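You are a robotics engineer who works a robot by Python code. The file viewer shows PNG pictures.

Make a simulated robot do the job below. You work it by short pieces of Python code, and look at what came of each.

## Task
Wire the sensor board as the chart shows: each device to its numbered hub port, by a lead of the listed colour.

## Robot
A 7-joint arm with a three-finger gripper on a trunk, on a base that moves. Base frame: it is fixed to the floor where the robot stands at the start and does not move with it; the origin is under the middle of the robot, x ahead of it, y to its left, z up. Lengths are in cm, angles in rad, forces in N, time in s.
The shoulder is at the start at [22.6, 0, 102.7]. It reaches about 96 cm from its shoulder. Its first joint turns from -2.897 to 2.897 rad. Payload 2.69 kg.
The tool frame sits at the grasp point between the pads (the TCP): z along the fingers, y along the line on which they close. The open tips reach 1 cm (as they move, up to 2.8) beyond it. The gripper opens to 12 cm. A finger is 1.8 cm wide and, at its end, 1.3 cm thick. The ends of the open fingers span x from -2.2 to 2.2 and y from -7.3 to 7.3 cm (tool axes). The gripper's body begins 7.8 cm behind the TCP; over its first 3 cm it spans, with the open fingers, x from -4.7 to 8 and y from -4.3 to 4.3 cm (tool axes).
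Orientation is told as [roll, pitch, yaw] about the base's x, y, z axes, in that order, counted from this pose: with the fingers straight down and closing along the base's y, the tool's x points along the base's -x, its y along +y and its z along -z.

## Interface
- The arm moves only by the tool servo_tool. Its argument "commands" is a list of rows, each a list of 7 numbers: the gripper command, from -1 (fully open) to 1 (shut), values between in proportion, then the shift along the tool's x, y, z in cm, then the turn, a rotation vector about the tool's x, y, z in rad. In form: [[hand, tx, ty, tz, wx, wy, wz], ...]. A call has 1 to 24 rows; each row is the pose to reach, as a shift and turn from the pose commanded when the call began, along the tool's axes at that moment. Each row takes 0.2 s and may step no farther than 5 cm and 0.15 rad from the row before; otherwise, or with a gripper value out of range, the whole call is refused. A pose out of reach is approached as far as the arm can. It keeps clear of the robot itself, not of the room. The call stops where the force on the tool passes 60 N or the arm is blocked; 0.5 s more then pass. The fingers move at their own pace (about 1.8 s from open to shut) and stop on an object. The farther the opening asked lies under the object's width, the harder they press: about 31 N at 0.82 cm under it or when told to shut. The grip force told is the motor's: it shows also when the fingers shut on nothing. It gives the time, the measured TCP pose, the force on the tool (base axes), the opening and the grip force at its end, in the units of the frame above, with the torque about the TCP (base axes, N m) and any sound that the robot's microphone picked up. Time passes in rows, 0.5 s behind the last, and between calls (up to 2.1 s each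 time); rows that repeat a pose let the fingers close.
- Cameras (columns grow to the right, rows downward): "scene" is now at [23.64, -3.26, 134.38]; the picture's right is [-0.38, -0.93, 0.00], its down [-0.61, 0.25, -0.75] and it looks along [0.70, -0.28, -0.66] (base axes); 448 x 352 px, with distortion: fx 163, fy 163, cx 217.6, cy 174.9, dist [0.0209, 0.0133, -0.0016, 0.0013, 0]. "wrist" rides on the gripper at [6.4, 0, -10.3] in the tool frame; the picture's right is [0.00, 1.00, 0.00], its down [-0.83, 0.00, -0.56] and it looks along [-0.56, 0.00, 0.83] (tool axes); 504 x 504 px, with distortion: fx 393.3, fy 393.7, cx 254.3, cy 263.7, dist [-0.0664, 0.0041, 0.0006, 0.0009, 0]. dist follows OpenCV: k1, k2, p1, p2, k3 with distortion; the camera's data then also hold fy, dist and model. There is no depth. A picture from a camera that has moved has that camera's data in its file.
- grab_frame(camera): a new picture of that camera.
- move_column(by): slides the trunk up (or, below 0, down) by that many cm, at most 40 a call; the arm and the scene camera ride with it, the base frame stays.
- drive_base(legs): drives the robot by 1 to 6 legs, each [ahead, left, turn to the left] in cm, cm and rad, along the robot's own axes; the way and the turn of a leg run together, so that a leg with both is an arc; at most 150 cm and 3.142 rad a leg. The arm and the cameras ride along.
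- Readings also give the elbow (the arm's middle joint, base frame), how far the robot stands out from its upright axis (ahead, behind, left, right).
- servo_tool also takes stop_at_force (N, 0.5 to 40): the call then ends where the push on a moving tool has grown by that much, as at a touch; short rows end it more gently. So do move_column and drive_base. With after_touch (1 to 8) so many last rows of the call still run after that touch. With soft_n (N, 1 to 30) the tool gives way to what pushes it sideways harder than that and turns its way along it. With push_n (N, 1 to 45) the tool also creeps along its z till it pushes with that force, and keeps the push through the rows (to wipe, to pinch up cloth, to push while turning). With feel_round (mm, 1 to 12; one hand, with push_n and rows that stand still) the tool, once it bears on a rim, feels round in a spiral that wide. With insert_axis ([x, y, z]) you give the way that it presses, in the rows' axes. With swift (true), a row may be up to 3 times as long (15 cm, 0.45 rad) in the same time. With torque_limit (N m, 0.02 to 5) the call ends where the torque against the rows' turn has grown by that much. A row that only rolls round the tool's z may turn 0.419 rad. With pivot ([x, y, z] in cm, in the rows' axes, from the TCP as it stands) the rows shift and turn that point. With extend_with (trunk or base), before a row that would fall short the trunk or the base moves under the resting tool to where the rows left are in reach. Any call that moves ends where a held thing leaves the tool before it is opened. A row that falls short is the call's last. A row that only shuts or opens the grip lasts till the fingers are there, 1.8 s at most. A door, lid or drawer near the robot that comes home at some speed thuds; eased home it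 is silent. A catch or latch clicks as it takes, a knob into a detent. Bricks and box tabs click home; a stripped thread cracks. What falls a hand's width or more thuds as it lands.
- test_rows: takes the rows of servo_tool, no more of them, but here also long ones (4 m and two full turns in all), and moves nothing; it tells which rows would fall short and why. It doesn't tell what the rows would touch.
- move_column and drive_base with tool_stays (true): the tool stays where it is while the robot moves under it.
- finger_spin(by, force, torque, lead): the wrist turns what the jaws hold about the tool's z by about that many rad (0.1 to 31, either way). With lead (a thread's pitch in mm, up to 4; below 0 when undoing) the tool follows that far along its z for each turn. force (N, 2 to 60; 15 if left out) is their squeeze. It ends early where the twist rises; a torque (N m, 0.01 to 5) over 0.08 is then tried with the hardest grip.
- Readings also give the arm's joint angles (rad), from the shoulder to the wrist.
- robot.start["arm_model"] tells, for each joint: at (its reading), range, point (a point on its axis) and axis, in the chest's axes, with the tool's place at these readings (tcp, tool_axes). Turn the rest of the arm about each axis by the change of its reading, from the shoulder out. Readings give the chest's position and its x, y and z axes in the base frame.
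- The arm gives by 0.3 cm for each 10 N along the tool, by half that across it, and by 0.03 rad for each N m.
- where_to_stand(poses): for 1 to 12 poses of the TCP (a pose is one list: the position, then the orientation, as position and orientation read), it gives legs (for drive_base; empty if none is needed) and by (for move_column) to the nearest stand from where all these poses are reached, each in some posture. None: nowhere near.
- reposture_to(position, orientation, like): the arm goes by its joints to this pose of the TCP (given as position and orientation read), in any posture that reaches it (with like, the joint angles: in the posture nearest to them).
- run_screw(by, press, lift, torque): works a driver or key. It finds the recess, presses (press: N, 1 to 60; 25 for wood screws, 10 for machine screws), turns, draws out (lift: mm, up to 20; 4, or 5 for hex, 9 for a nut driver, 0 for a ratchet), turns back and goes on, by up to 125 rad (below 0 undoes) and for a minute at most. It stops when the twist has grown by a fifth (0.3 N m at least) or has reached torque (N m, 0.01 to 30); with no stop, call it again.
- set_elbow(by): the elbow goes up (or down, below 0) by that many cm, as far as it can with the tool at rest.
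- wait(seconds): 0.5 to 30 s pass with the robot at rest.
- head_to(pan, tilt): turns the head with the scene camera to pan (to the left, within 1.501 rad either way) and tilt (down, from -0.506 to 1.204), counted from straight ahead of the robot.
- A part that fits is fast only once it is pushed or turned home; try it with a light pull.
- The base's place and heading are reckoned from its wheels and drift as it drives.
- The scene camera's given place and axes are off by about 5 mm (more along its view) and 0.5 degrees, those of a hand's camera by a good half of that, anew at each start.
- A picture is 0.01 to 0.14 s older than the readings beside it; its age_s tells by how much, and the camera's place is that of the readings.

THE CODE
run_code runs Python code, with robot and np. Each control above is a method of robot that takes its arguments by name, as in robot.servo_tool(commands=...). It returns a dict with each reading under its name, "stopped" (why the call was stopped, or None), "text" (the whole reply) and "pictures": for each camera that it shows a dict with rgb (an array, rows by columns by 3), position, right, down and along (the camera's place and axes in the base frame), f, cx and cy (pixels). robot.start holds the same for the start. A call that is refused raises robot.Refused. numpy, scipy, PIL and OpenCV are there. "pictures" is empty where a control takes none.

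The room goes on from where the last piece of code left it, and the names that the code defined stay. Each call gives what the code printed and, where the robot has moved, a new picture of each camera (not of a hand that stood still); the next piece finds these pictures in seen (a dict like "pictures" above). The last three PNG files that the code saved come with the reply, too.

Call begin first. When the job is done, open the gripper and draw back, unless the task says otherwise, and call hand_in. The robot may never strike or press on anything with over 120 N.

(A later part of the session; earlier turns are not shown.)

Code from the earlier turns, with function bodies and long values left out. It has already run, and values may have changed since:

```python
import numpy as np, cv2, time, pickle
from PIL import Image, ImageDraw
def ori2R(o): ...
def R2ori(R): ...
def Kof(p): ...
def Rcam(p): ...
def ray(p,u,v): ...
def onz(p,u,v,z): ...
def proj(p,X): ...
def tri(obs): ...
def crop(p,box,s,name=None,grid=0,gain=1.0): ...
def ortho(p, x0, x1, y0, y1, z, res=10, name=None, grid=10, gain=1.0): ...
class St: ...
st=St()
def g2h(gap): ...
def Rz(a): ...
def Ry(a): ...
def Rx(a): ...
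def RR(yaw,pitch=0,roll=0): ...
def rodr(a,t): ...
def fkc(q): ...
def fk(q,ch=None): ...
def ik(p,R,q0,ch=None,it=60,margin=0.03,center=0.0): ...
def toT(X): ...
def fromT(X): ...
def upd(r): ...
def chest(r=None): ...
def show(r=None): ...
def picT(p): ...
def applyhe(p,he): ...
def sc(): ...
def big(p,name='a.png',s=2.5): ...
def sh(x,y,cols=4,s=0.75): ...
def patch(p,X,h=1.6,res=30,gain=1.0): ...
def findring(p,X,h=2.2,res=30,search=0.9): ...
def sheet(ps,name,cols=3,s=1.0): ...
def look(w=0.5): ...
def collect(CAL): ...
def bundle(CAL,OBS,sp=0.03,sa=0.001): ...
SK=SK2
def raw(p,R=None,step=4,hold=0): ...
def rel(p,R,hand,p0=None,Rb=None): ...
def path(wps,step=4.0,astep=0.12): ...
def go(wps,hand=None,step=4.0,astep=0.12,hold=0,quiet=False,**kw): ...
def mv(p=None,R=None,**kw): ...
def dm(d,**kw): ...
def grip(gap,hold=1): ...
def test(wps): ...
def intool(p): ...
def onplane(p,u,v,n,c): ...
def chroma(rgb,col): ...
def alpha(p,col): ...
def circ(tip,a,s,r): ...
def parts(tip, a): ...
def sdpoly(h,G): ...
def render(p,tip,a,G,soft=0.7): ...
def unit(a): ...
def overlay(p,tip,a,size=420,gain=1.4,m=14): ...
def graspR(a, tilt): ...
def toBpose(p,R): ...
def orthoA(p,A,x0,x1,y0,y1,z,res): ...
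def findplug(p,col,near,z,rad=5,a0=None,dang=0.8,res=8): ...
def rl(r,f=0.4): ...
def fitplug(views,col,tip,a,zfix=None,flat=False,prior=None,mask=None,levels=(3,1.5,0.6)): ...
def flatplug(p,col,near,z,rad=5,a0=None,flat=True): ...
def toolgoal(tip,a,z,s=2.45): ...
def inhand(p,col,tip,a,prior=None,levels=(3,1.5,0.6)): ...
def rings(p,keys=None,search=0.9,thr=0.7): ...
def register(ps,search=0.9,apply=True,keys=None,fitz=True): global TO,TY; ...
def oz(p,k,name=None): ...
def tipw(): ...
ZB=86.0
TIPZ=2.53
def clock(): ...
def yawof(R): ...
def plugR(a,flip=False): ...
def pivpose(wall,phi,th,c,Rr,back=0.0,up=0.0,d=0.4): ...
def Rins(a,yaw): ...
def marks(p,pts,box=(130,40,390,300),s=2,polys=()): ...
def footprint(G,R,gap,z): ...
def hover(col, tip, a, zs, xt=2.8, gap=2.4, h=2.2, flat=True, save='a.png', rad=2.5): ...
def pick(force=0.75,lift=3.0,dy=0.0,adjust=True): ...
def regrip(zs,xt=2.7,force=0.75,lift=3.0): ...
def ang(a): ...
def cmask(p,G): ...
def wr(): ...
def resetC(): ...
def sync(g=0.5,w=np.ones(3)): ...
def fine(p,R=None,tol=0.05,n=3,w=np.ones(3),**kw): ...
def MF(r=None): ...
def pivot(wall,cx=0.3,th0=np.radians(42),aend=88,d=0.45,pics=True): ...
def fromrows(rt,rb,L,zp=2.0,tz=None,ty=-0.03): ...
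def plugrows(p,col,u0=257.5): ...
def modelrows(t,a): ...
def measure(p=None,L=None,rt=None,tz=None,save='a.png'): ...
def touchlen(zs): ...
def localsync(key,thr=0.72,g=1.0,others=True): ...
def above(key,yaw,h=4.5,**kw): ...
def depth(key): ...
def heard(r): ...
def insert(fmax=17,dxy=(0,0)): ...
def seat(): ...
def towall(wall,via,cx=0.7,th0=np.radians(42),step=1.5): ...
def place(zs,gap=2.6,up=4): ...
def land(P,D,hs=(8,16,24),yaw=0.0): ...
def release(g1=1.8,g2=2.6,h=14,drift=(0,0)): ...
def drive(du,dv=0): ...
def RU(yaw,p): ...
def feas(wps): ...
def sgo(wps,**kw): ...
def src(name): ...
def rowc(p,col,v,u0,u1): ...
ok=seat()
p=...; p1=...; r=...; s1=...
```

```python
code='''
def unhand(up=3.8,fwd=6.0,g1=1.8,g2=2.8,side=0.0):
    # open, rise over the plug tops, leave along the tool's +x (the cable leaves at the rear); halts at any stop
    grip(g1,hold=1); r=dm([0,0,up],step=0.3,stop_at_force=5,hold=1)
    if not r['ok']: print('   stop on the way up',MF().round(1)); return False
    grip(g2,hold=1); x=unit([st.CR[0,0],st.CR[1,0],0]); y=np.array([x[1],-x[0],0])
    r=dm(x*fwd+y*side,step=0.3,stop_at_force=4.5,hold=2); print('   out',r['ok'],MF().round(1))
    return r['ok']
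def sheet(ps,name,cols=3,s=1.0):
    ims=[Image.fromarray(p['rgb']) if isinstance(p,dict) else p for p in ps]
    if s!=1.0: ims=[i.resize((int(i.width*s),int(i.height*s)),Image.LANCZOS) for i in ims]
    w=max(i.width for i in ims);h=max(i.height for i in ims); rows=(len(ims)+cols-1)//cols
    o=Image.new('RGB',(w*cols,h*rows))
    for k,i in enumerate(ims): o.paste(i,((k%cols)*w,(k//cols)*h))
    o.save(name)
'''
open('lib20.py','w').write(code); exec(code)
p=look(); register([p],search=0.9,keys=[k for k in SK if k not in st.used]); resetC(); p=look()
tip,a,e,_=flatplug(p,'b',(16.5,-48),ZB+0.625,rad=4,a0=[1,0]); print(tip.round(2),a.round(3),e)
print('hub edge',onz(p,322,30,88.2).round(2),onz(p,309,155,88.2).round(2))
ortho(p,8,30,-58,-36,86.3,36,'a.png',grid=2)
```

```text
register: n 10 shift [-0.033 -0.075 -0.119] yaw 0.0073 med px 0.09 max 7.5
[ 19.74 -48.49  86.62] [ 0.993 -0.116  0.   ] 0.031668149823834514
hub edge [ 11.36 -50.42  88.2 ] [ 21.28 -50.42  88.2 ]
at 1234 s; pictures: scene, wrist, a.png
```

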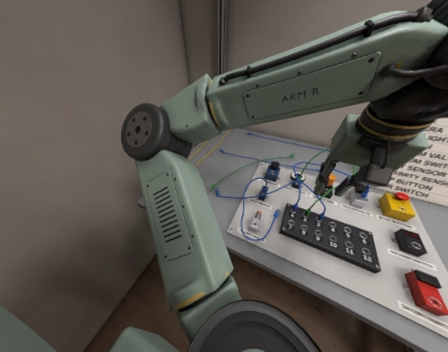

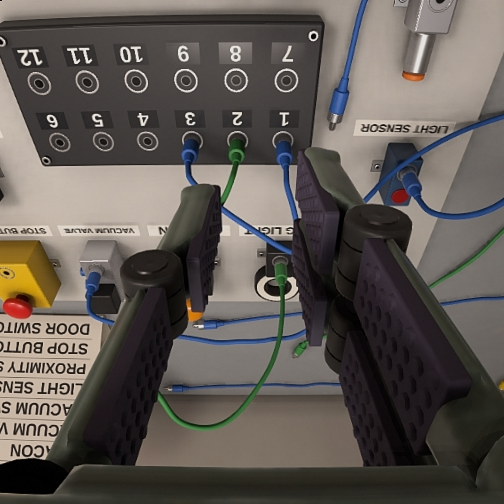

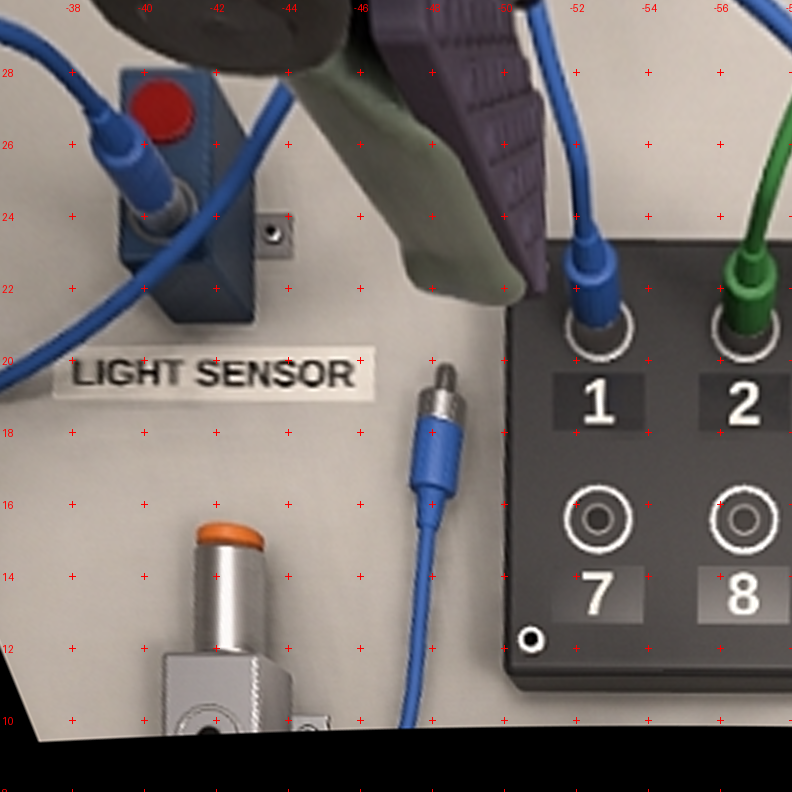

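```python
P=np.array([9,-47.3,104.])
r=sgo([(P,RR(0,0)),(P,RR(-1.5,0)),(P,RR(-np.pi,0)),(np.array([11.5,-47.4,94.]),RR(-np.pi,0))],step=1.5,astep=0.12,hold=2,hand=g2h(2.0)); show()
sync(0.7); p=look()
tip,a,e,_=flatplug(p,'b',(17,-48),ZB+0.625,rad=3,a0=[1,0]); print(tip.round(2),a.round(3),e)
G=np.array([12.4,-47.5,ZB+TIPZ])
marks(p,[],box=(100,0,420,300),s=2.5,polys=footprint(G,RR(-np.pi),1.6,ZB)).save('a.png')
```

```text
t 1243.5 p [ 11.61 -47.19  94.07] ori [ 0.001  0.    -3.139] F [ 0.3 -0.6  0.1] T [-0.02 -0.02 -0.01] gap 1.97 gf 0.0
   q [-1.218, 1.782, 1.213, 2.297, -1.969, -1.686, 2.005] elb [ -6.3 -16.5 112.4] trunk 0.5 STOP None
   + mean force [-0.09, 0.0, -0.17]
   + ok True
[ 20.08 -48.64  86.62] [ 0.992 -0.124  0.003] 0.009628430485537503
at 1244 s; pictures: scene, wrist, a.png
```

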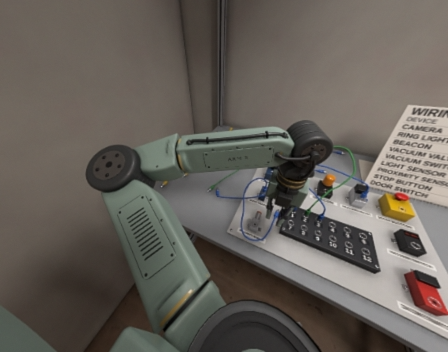

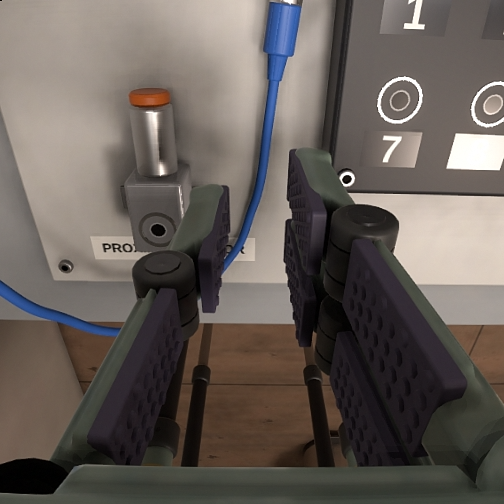

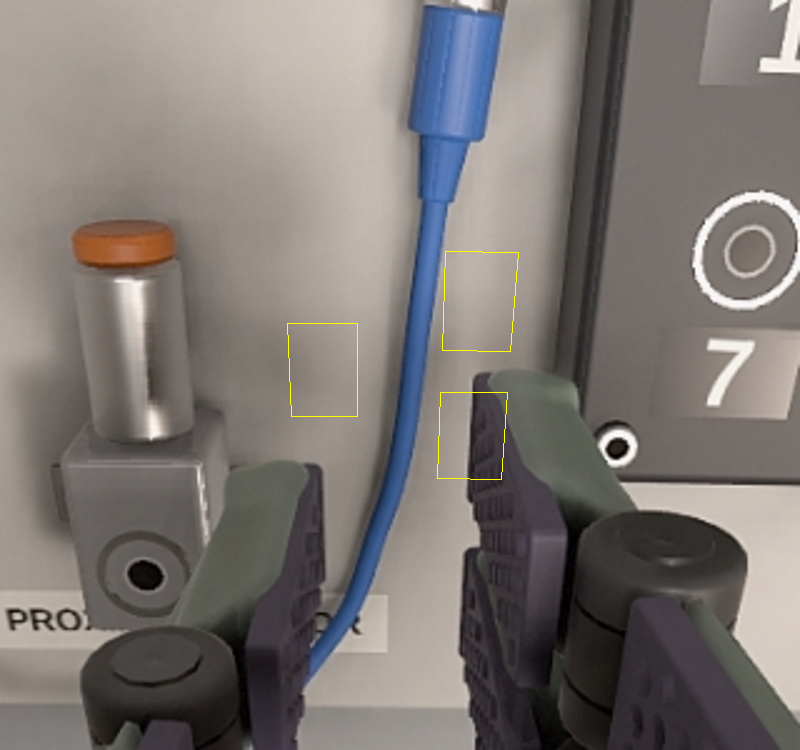

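```python
G=np.array([13.0,-47.75,ZB+TIPZ+0.1]); R=RR(-np.pi-0.08)
mv(G+[0,0,3],R,hand=g2h(1.5),step=1,hold=1); sync(0.7)
r=mv(G,R,step=0.25,stop_at_force=4,hold=1); print(r['ok'],st.p.round(2)); pa=look()
grip(0.25,hold=2); print(st.gap)
r=go([(G+[-0.3,1.3,0.4],RR(-np.pi)),(G+[-2.8,1.2,0.4],RR(-np.pi))],step=0.3,stop_at_force=5,hold=1); print(r['ok'])
pb=look(); grip(1.5,hold=1); dm([0,0,3.5],step=1); mv(np.array([13.5,-47,92.5]),hold=1); p=look(1)
tip,a,e,_=flatplug(p,'b',(15,-47.3),ZB+0.625,rad=3,a0=[1,0]); print(tip.round(2),a.round(3),e)
sheet([pa,pb,p],'a.png',3)
```

```text
True [ 12.92 -47.74  88.75]
0.37
True
[ 17.27 -48.6   86.64] [ 0.98  -0.197  0.012] 0.47000384511758564
at 1257 s; pictures: scene, wrist, a.png
```

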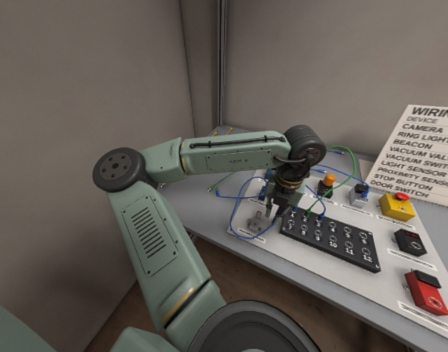

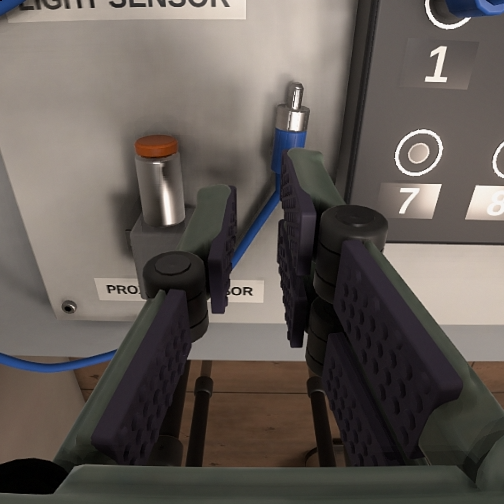

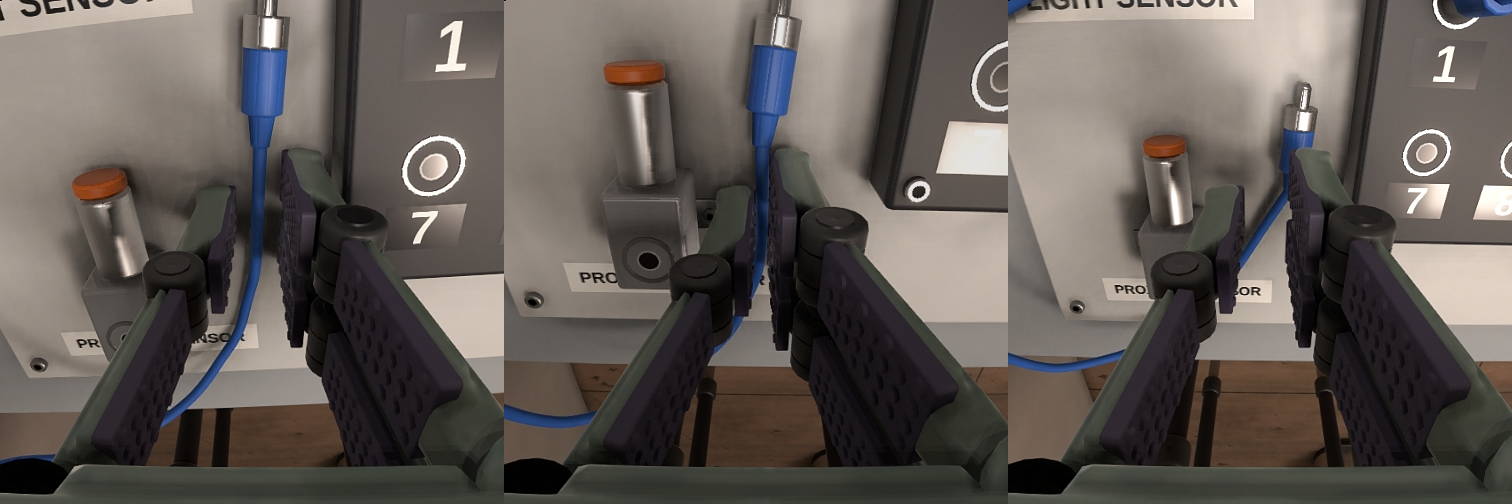

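```python
mv(np.array([8.5,-47.5,95.]),RR(-np.pi),hand=g2h(4),hold=2); p=look(); s=sc()
mv(np.array([8.5,-51,95.]),RR(-np.pi),hold=2); p2=look()
def trace(p1,p2,col,pts,zr=(85.3,100)):
    out=[]
    al=cv2.GaussianBlur(alpha(p2,col),(0,0),2.0)
    for u,v in pts:
        o,d=ray(p1,u,v); zs=np.arange(zr[0],zr[1],0.05); X=o+d*((zs-o[2])/d[2])[:,None]; uv=proj(p2,X).astype(np.float32)
        sc_=cv2.remap(al,uv[:,0][None],uv[:,1][None],cv2.INTER_LINEAR)[0]; m=sc_>0.9*sc_.max(); i=int(np.median(np.where(m)[0])); out.append(X[i]); print((u,v),X[i].round(2),round(float(sc_.max()),2))
    return out
sheet([p,p2],'a.png',2,1.4); crop(s,(210,160,330,270),7,'b.png')
```

```text
at 1260 s; pictures: scene, wrist, a.png, b.png
```

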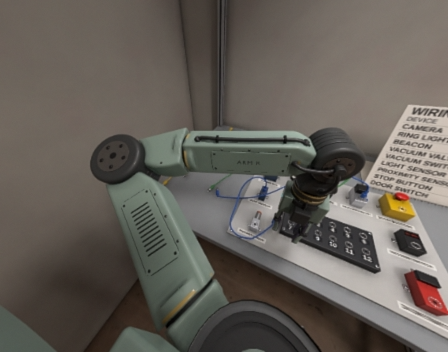

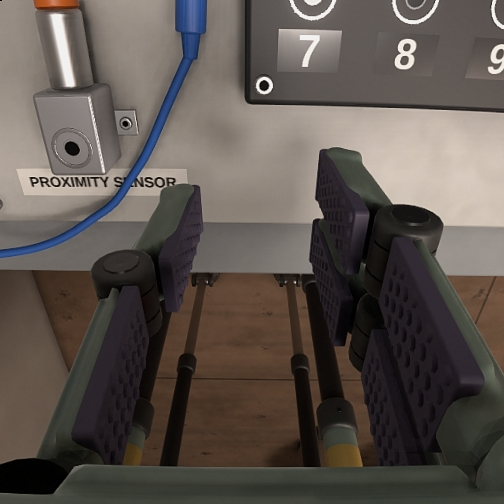

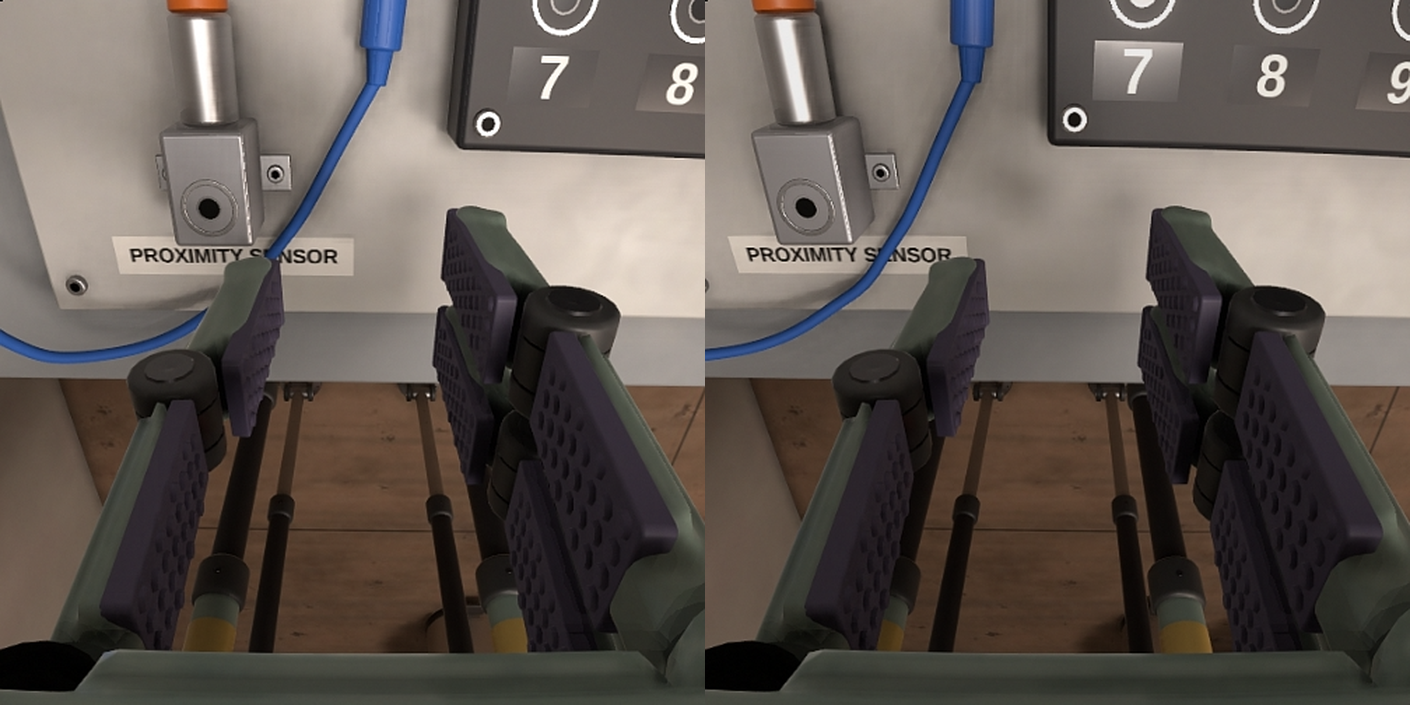

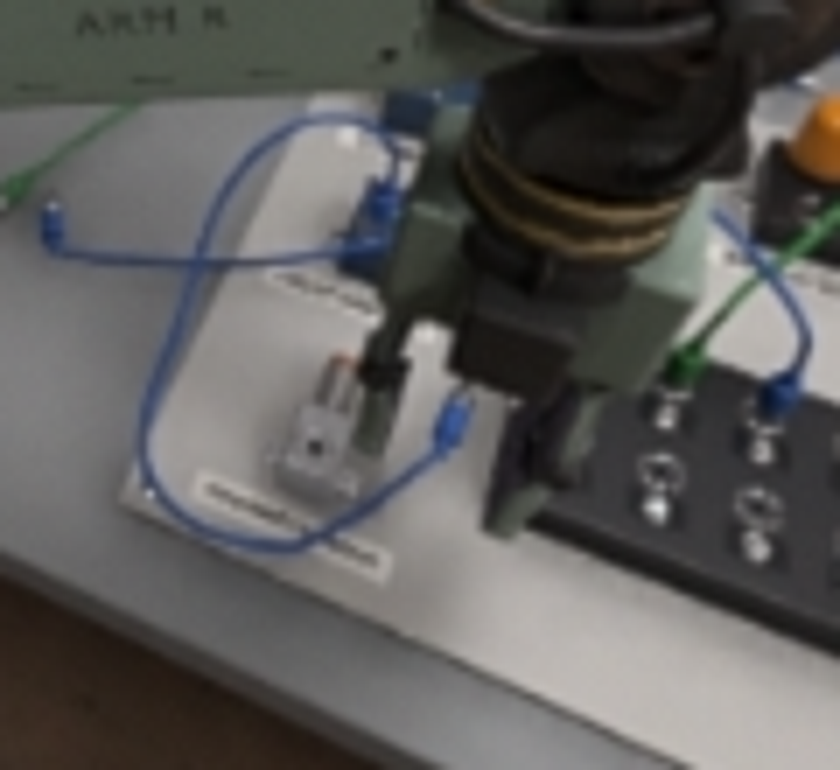

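```python
pts=[(rowc(p,'b',v,170,290),v) for v in (70,90,110,130,150,170)]
X=trace(p,p2,'b',pts,(85.5,90))
print('tab',onz(p,208,111,86.2).round(2),onz(p,208,136,86.2).round(2),'hub corner',onz(p,331,106,88.15).round(2))
```

```text
(np.float64(260.95584086909207), 70) [ 12.34 -47.65  86.45] 0.97
(np.float64(249.84805088860193), 90) [ 11.49 -47.16  86.4 ] 0.97
(np.float64(238.9757688766922), 110) [ 10.59 -46.65  86.35] 0.96
(np.float64(228.36632124299115), 130) [  9.62 -46.12  86.2 ] 0.95
(np.float64(217.47848458556268), 150) [  8.63 -45.55  86.15] 0.95
(np.float64(203.4829927037962), 170) [  7.53 -44.77  86.  ] 0.93
tab [ 10.51 -45.19  86.2 ] [  9.33 -45.12  86.2 ] hub corner [ 11.18 -50.59  88.15]
at 1260 s; pictures: none, as the robot has not moved
```

```python
G=np.array([10.8,-47.05,ZB+TIPZ]); R=RR(np.radians(-201))
sgo([(G+[0,0,3.5],R)],hand=g2h(1.5),step=1,hold=1); sync(0.7); fine(G+[0,0,3.0],tol=0.07,n=2)
r=mv(G-[0,0,0.3],R,step=0.2,stop_at_force=4,hold=1,quiet=True); print(r['ok'],st.p.round(2)); pa=look()
if st.p[2]<ZB+TIPZ+0.3:
    grip(0.25,hold=2); print(st.gap)
    r=sgo([(G+[-0.5,0,1.2],R),(G+[-5,-0.5,1.2],R),(G+[-6,-7,1.2],RR(np.radians(-222)))],step=0.4,astep=0.04,stop_at_force=5,hold=1); print(r['ok'])
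pb=look(); s=sc(); show()
sheet([pa,pb],'a.png',2,1.3); crop(s,(210,160,350,290),6,'b.png')
```

```text
False [ 11.17 -47.01  88.83]
t 1267.4 p [ 11.17 -47.    88.84] ori [-0.004 -0.003  2.771] F [ 0.3 -0.1  0.5] T [-0.    0.01 -0.01] gap 1.53 gf 0.1
   q [-1.227, 1.656, 1.314, 2.379, -1.815, -1.689, 2.344] elb [ -6.4 -15.5 107.2] trunk 0.4 STOP None
   + mean force [-0.09, -0.36, 0.32]
at 1267 s; pictures: scene, wrist, a.png, b.png
```

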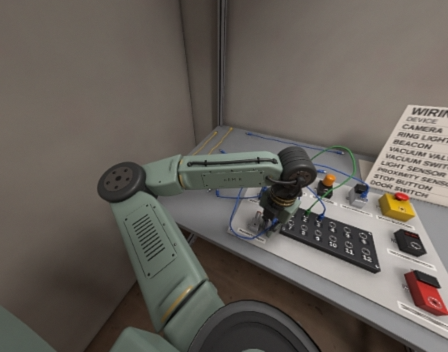

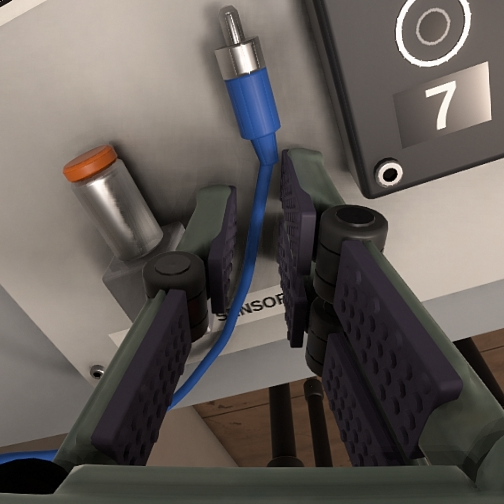

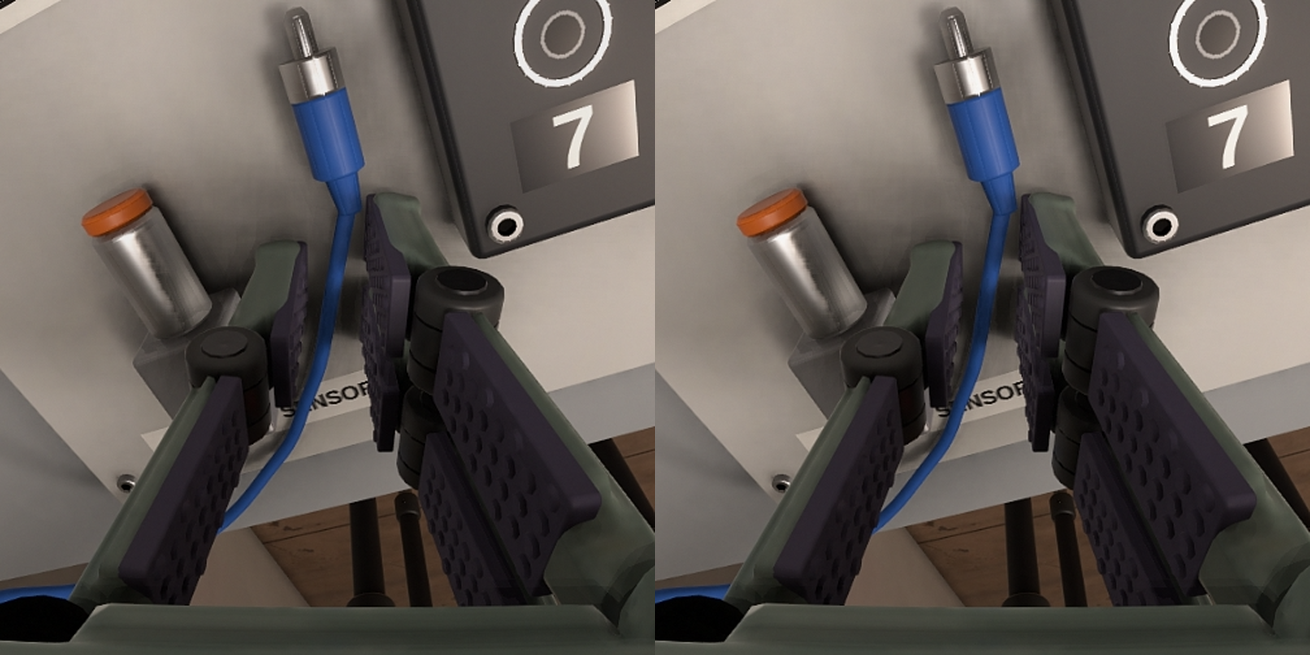

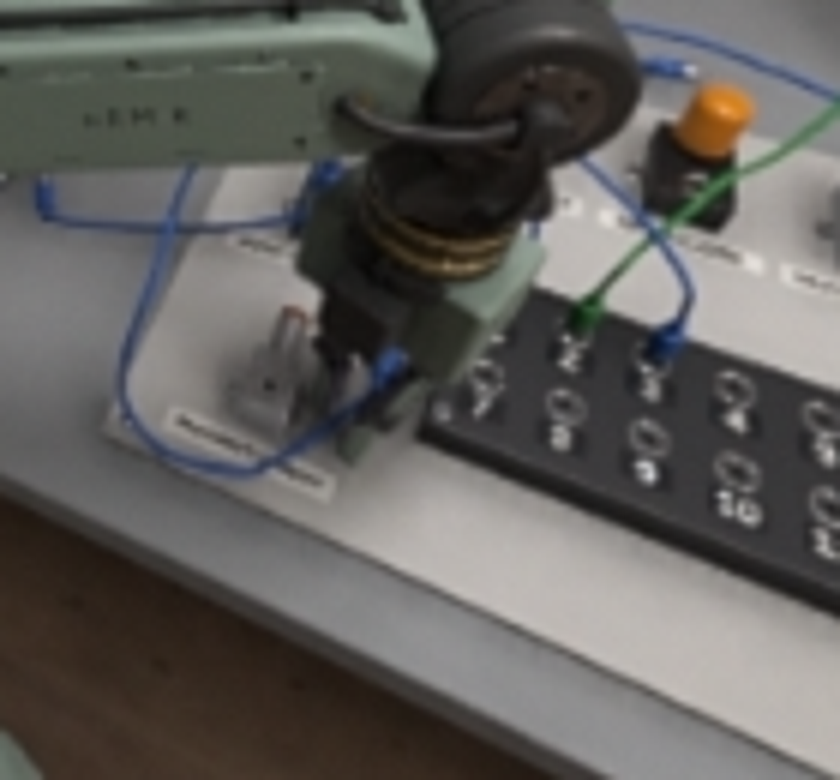

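```python
grip(0.25,hold=2); print(st.gap, st.r['gripper_force']); G=st.Cp.copy()
r=sgo([(G+[-0.5,0,1.0],R),(G+[-5.5,-0.5,1.0],R),(G+[-6.5,-6,1.0],RR(np.radians(-215)))],step=0.4,astep=0.04,stop_at_force=5,hold=1); print(r['ok'])
pb=look(); s=sc(); show()
big(pb,'a.png',1.5); crop(s,(210,160,350,290),6,'b.png')
```

```text
0.4 5.1
True
t 1276.5 p [  4.68 -53.01  89.67] ori [-0.006  0.003  2.534] F [-0.2  0.5  0. ] T [-0.01 -0.01 -0.02] gap 0.4 gf 5.1
   q [-1.103, 1.686, 1.23, 2.553, -1.913, -1.662, 2.271] elb [ -2.8 -18.  109. ] trunk 0.4 STOP None
   + mean force [-0.36, 0.41, -0.66]
at 1277 s; pictures: scene, wrist, a.png, b.png
```

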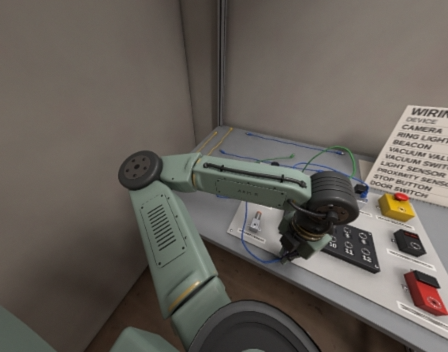

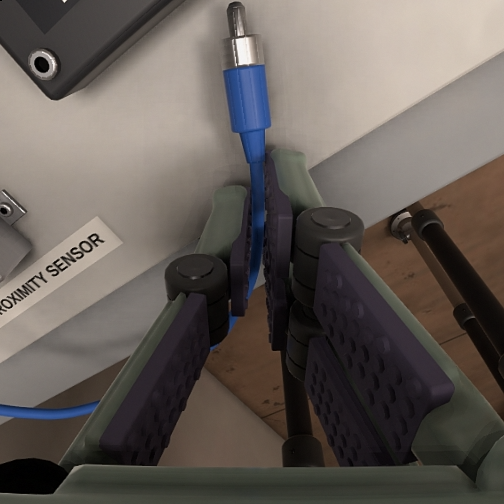

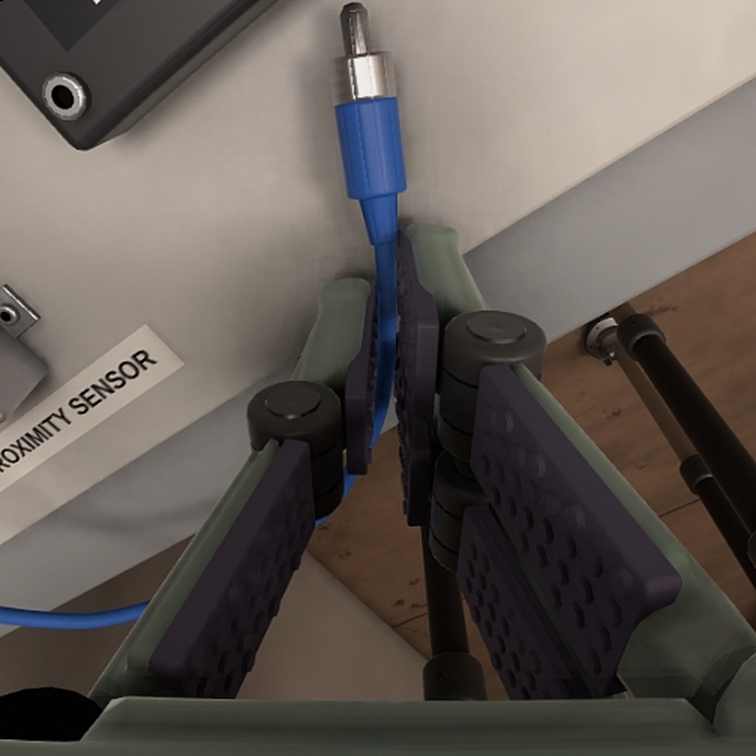

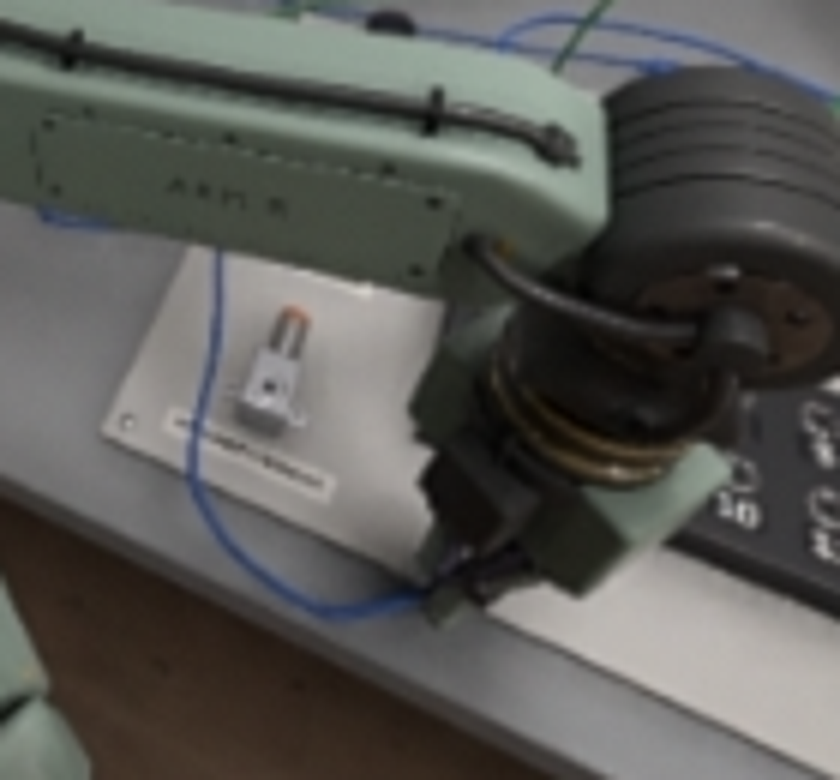

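```python
dm([-0.3,0,-0.7],step=0.2,stop_at_force=4); grip(1.0,hold=1); pa=look(); grip(2.0,hold=1); pb=look(); dm([0.8,-0.5,3.0],step=1); p=look(1.0)
tip,a,e,_=flatplug(p,'b',(7.8,-55),ZB+0.625,rad=4,a0=[0.8,-0.6]); print(tip.round(2),a.round(3),e)
sheet([pa,pb,p],'a.png',3)
```

```text
[ 10.88 -56.26  86.63] [ 0.574 -0.819  0.007] 0.009266235021473702
at 1283 s; pictures: scene, wrist, a.png
```

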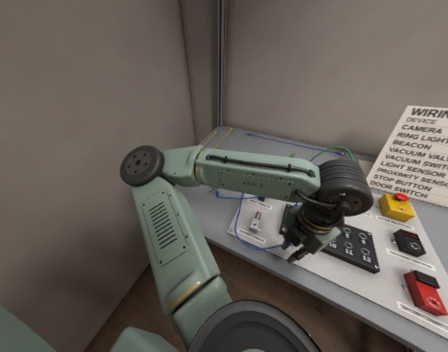

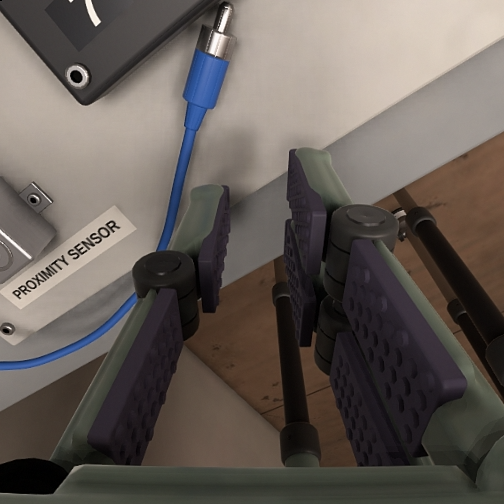

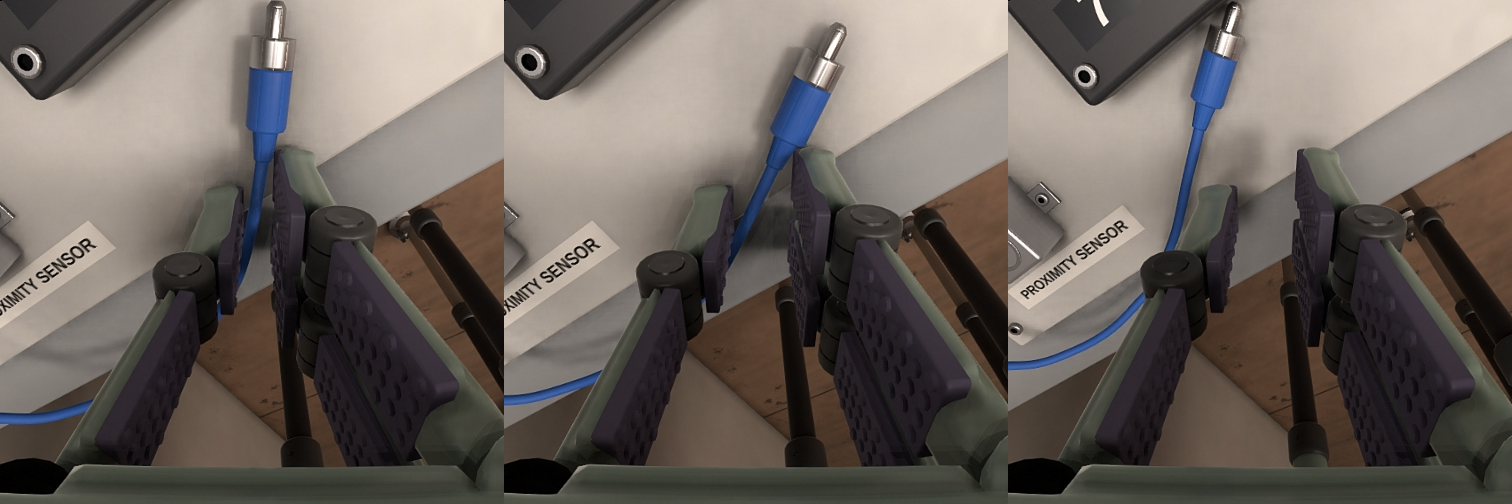

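```python
R=plugR(a); y=np.arctan2(a[1],a[0])-np.pi; print(np.degrees(y))
G=tip-a*5.3; G[2]=ZB+TIPZ+0.35
sgo([(G+[0,0,2.5],RR(y))],hand=g2h(2.2),step=1,hold=1); sync(0.7); fine(G+[0,0,2.5],tol=0.07,n=2)
r=mv(G,step=0.25,stop_at_force=4,hold=1); print(r['ok'],st.p.round(2)); pa=look()
if r['ok']:
    a2=np.array([np.cos(np.radians(-40)),np.sin(np.radians(-40)),0]); G2=np.array([10.3,-57.0,G[2]])-a2*5.0
    r=go([(G2,RR(np.radians(-220)))],step=0.25,astep=0.03,stop_at_force=4,hold=1)
pb=look(); show()
sheet([pa,pb],'a.png',2,1.3)
```

```text
-234.9817548848153
True [  7.68 -51.72  88.92]
t 1290.7 p [  6.55 -53.87  88.93] ori [-0.005 -0.     2.443] F [ 0.3  0.8 -0.7] T [0.02 0.   0.01] gap 2.22 gf 0.1
   q [-1.049, 1.66, 1.262, 2.496, -1.866, -1.686, 2.37] elb [ -0.9 -18.5 107.7] trunk 0.4 STOP None
   + mean force [0.11, -0.22, 0.1]
at 1291 s; pictures: scene, wrist, a.png
```

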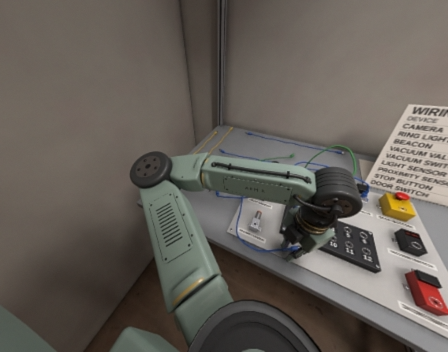

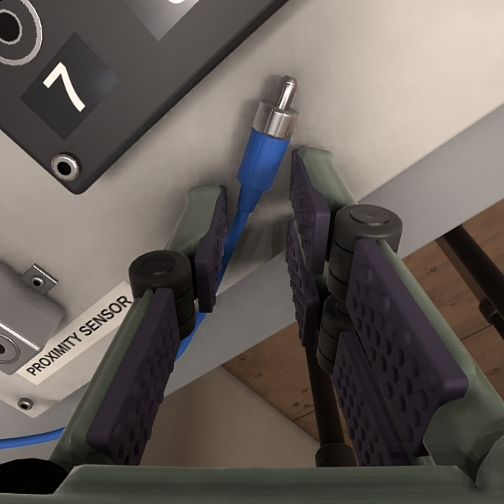

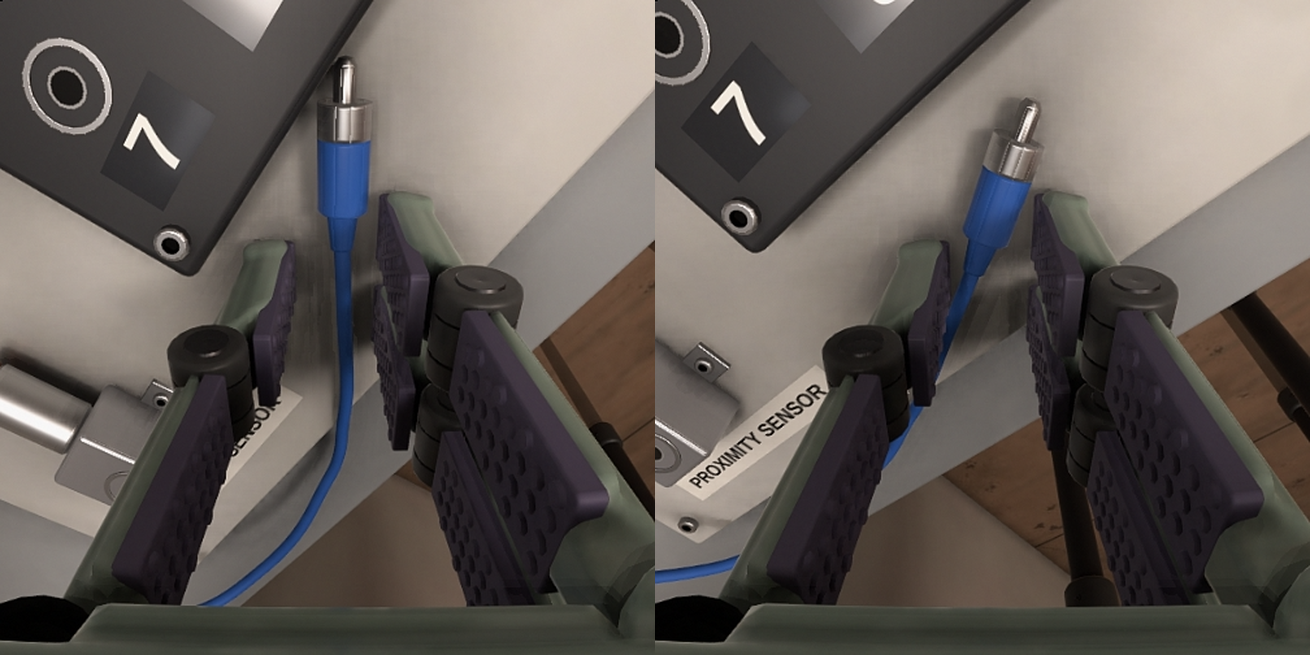

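```python
def caged(zs,col,guess,ga=(1,0,0)):
    p=look(); t,aa,e=fitplug([p],col,st.p+st.R@np.array([guess[0],guess[1],st.p[2]-zs-0.625]),st.R@unit(ga),zfix=zs+0.625,flat=True); tt=st.R.T@(t-st.p); print('   caged',tt.round(2),(st.R.T@aa).round(2),round(e,3)); st.pic=p; return t,aa,tt
t,aa,tt=caged(ZB,'b',(4.7,1.0),(1,0.3,0))
G=t-aa*3.1+st.R[:,1]*0.55; G[2]=st.Cp[2]
r=mv(G,RR(np.radians(-226)),hand=g2h(2.4),step=0.25,astep=0.03,stop_at_force=4,hold=1)
t,aa,tt=caged(ZB,'b',(3.2,0.2),(1,0.2,0)); pa=st.pic
grip(1.6,hold=1); t,aa,tt=caged(ZB,'b',(tt[0],0),(1,0.1,0)); pb=st.pic
sheet([pa,pb],'a.png',2,1.3)
```

```text
caged [4.44 0.97 2.29] [ 0.95  0.32 -0.01] 0.011
   caged [3.61 0.15 2.33] [ 0.98  0.21 -0.01] 0.006
   caged [3.58 0.37 2.33] [ 0.99  0.15 -0.01] 0.008
at 1295 s; pictures: scene, wrist, a.png
```

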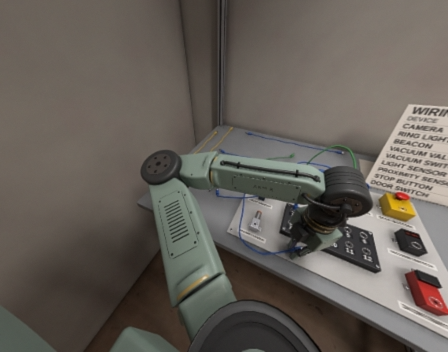

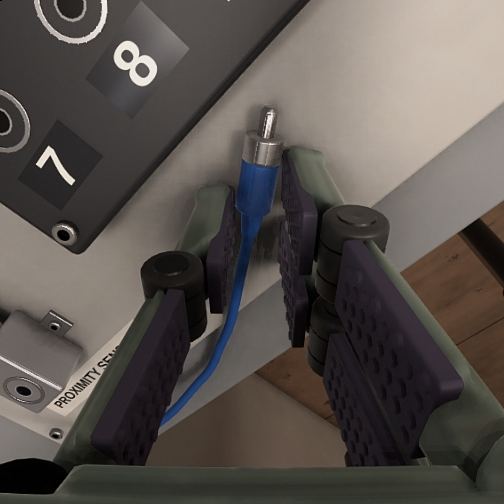

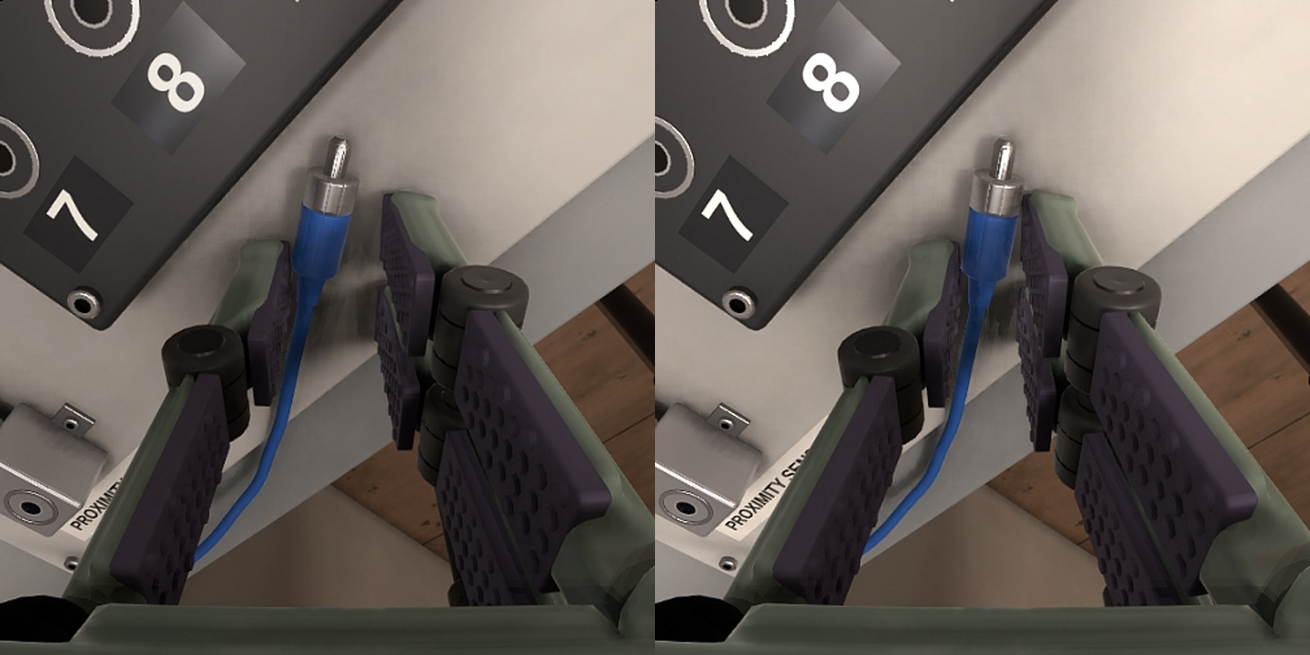

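```python
grip(1.05,hold=2); z=st.Cp[2]
r=sgo([(np.array([6.9,-54.5,z+0.2]),RR(np.radians(-205))),(np.array([6.9,-54.5,z+0.2]),RR(np.radians(-182)))],step=0.4,astep=0.06,stop_at_force=5,hold=1)
r=dm([0,0,-1.0],step=0.1,stop_at_force=3.5,quiet=True); grip(1.55,hold=1); r=dm([0,0,-0.7],step=0.1,stop_at_force=3.5,quiet=True); print('tips',st.p[2]-TIPZ-ZB); dm([0,0,0.1])
t,aa,tt=caged(ZB,'b',(3.55,0)); print(t.round(2)); pa=st.pic
for k in range(4):
    if tt[0]<3.13: break
    d=(11.1-t[0])+(tt[0]-3.0) if k==0 else tt[0]-3.0
    r=dm([min(max(d,0.1),1.3),0,0],step=0.15,stop_at_force=4,hold=1); t,aa,tt=caged(ZB,'b',(max(tt[0]-0.4,3),0)); print(t.round(2))
pb=st.pic
sheet([pa,pb],'a.png',2,1.3)
```

```text
tips 0.24206916438417636
   caged [3.7  0.48 2.21] [0.98 0.19 0.  ] 0.017
[ 10.75 -55.16  86.63]
   caged [2.89 0.33 2.21] [ 0.99  0.15 -0.01] 0.02
[ 11.14 -54.9   86.64]
at 1306 s; pictures: scene, wrist, a.png
```

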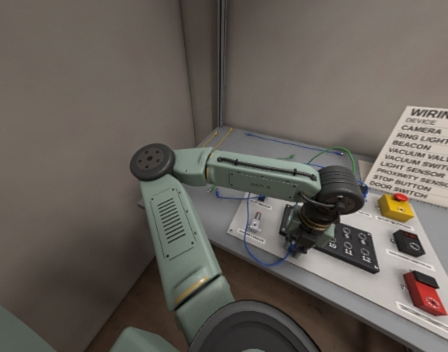

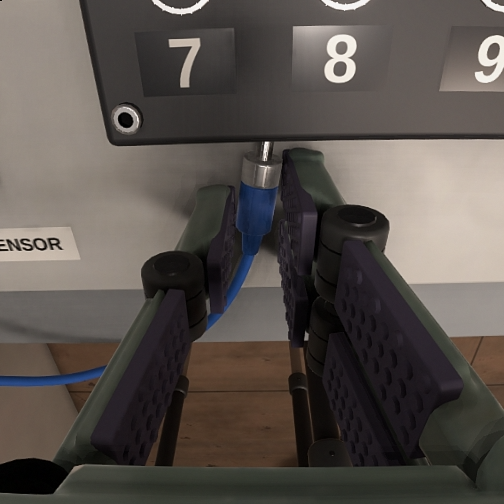

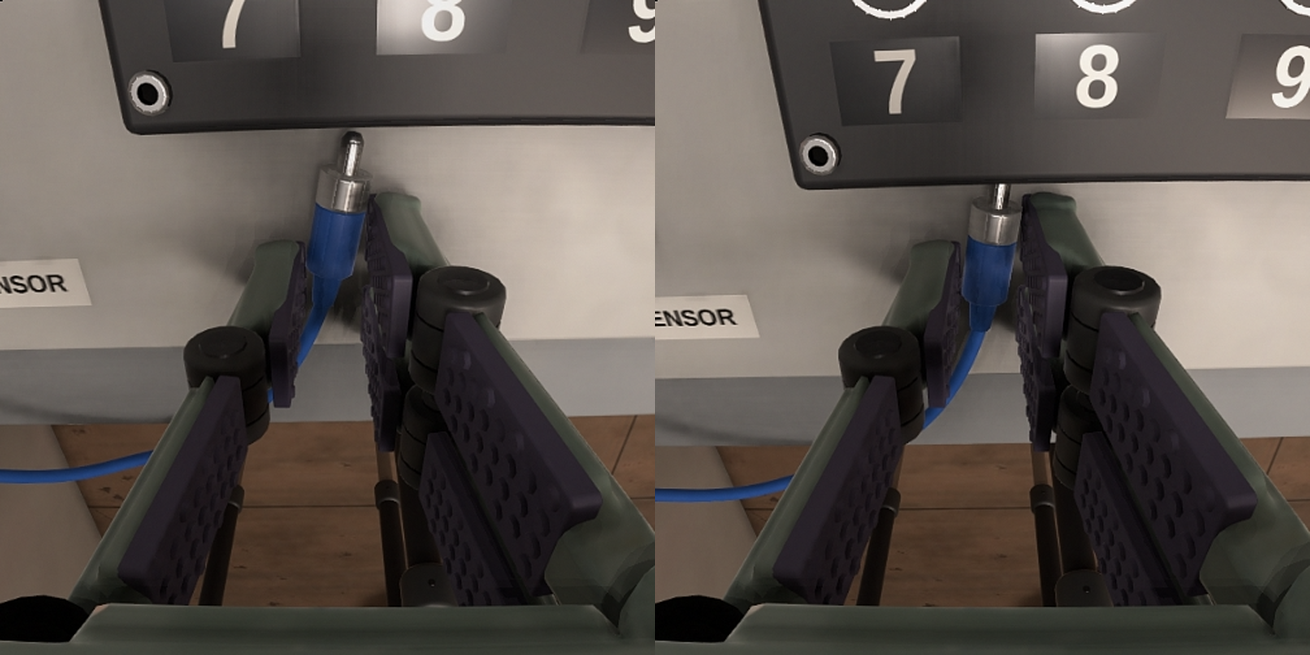

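```python
dm([-0.15,0,0]); dm([0,0,-0.7],step=0.1,stop_at_force=3.5,quiet=True); zrel=st.p[2]-ZB-0.625
grip(0.75,hold=2); dm([-0.8,0,0.3],step=0.4); dm([0,0,4],step=1)
p=look(); t,aa,e=inhand(p,'b',[3.0,0,zrel],[1,0,0],prior=lambda t,a:[(t[2]-2.3*a[2]-zrel)*40,a[2]*60]); print(t.round(2),aa.round(2),round(e,3),st.gap); st.H=(t,aa); st.col='b'
overlay(intool(p),t,aa,450).save('c.png')
PR=((9.75,-44.0,88.55),-np.pi/2)
via=[(np.array([8,-52,96.]),RR(-2.4,0)),(np.array([9.6,-48,97.]),RR(-np.pi/2,-0.3))]
if e<0.08 and 2.8<t[0]<3.35:
    print(feas(via)); towall(PR,via); show()
p=look(); big(p,'a.png',1.6); s=sc(); crop(s,(200,130,360,280),6,'b.png')
```

```text
[3.05 0.   1.99] [ 1.    0.   -0.04] 0.028 1.29
True
t 1318.2 p [  9.75 -45.3   94.22] ori [-0.004 -0.729 -1.565] F [0.1 0.2 0.1] T [-0.02 -0.   -0.04] gap 1.29 gf 15.5
   q [-1.632, 1.531, 1.251, 2.257, -2.323, -1.389, 0.906] elb [-20.2 -12.1 101.3] trunk 1.0 STOP None
   + ok True
at 1319 s; pictures: scene, wrist, c.png, a.png, b.png
```

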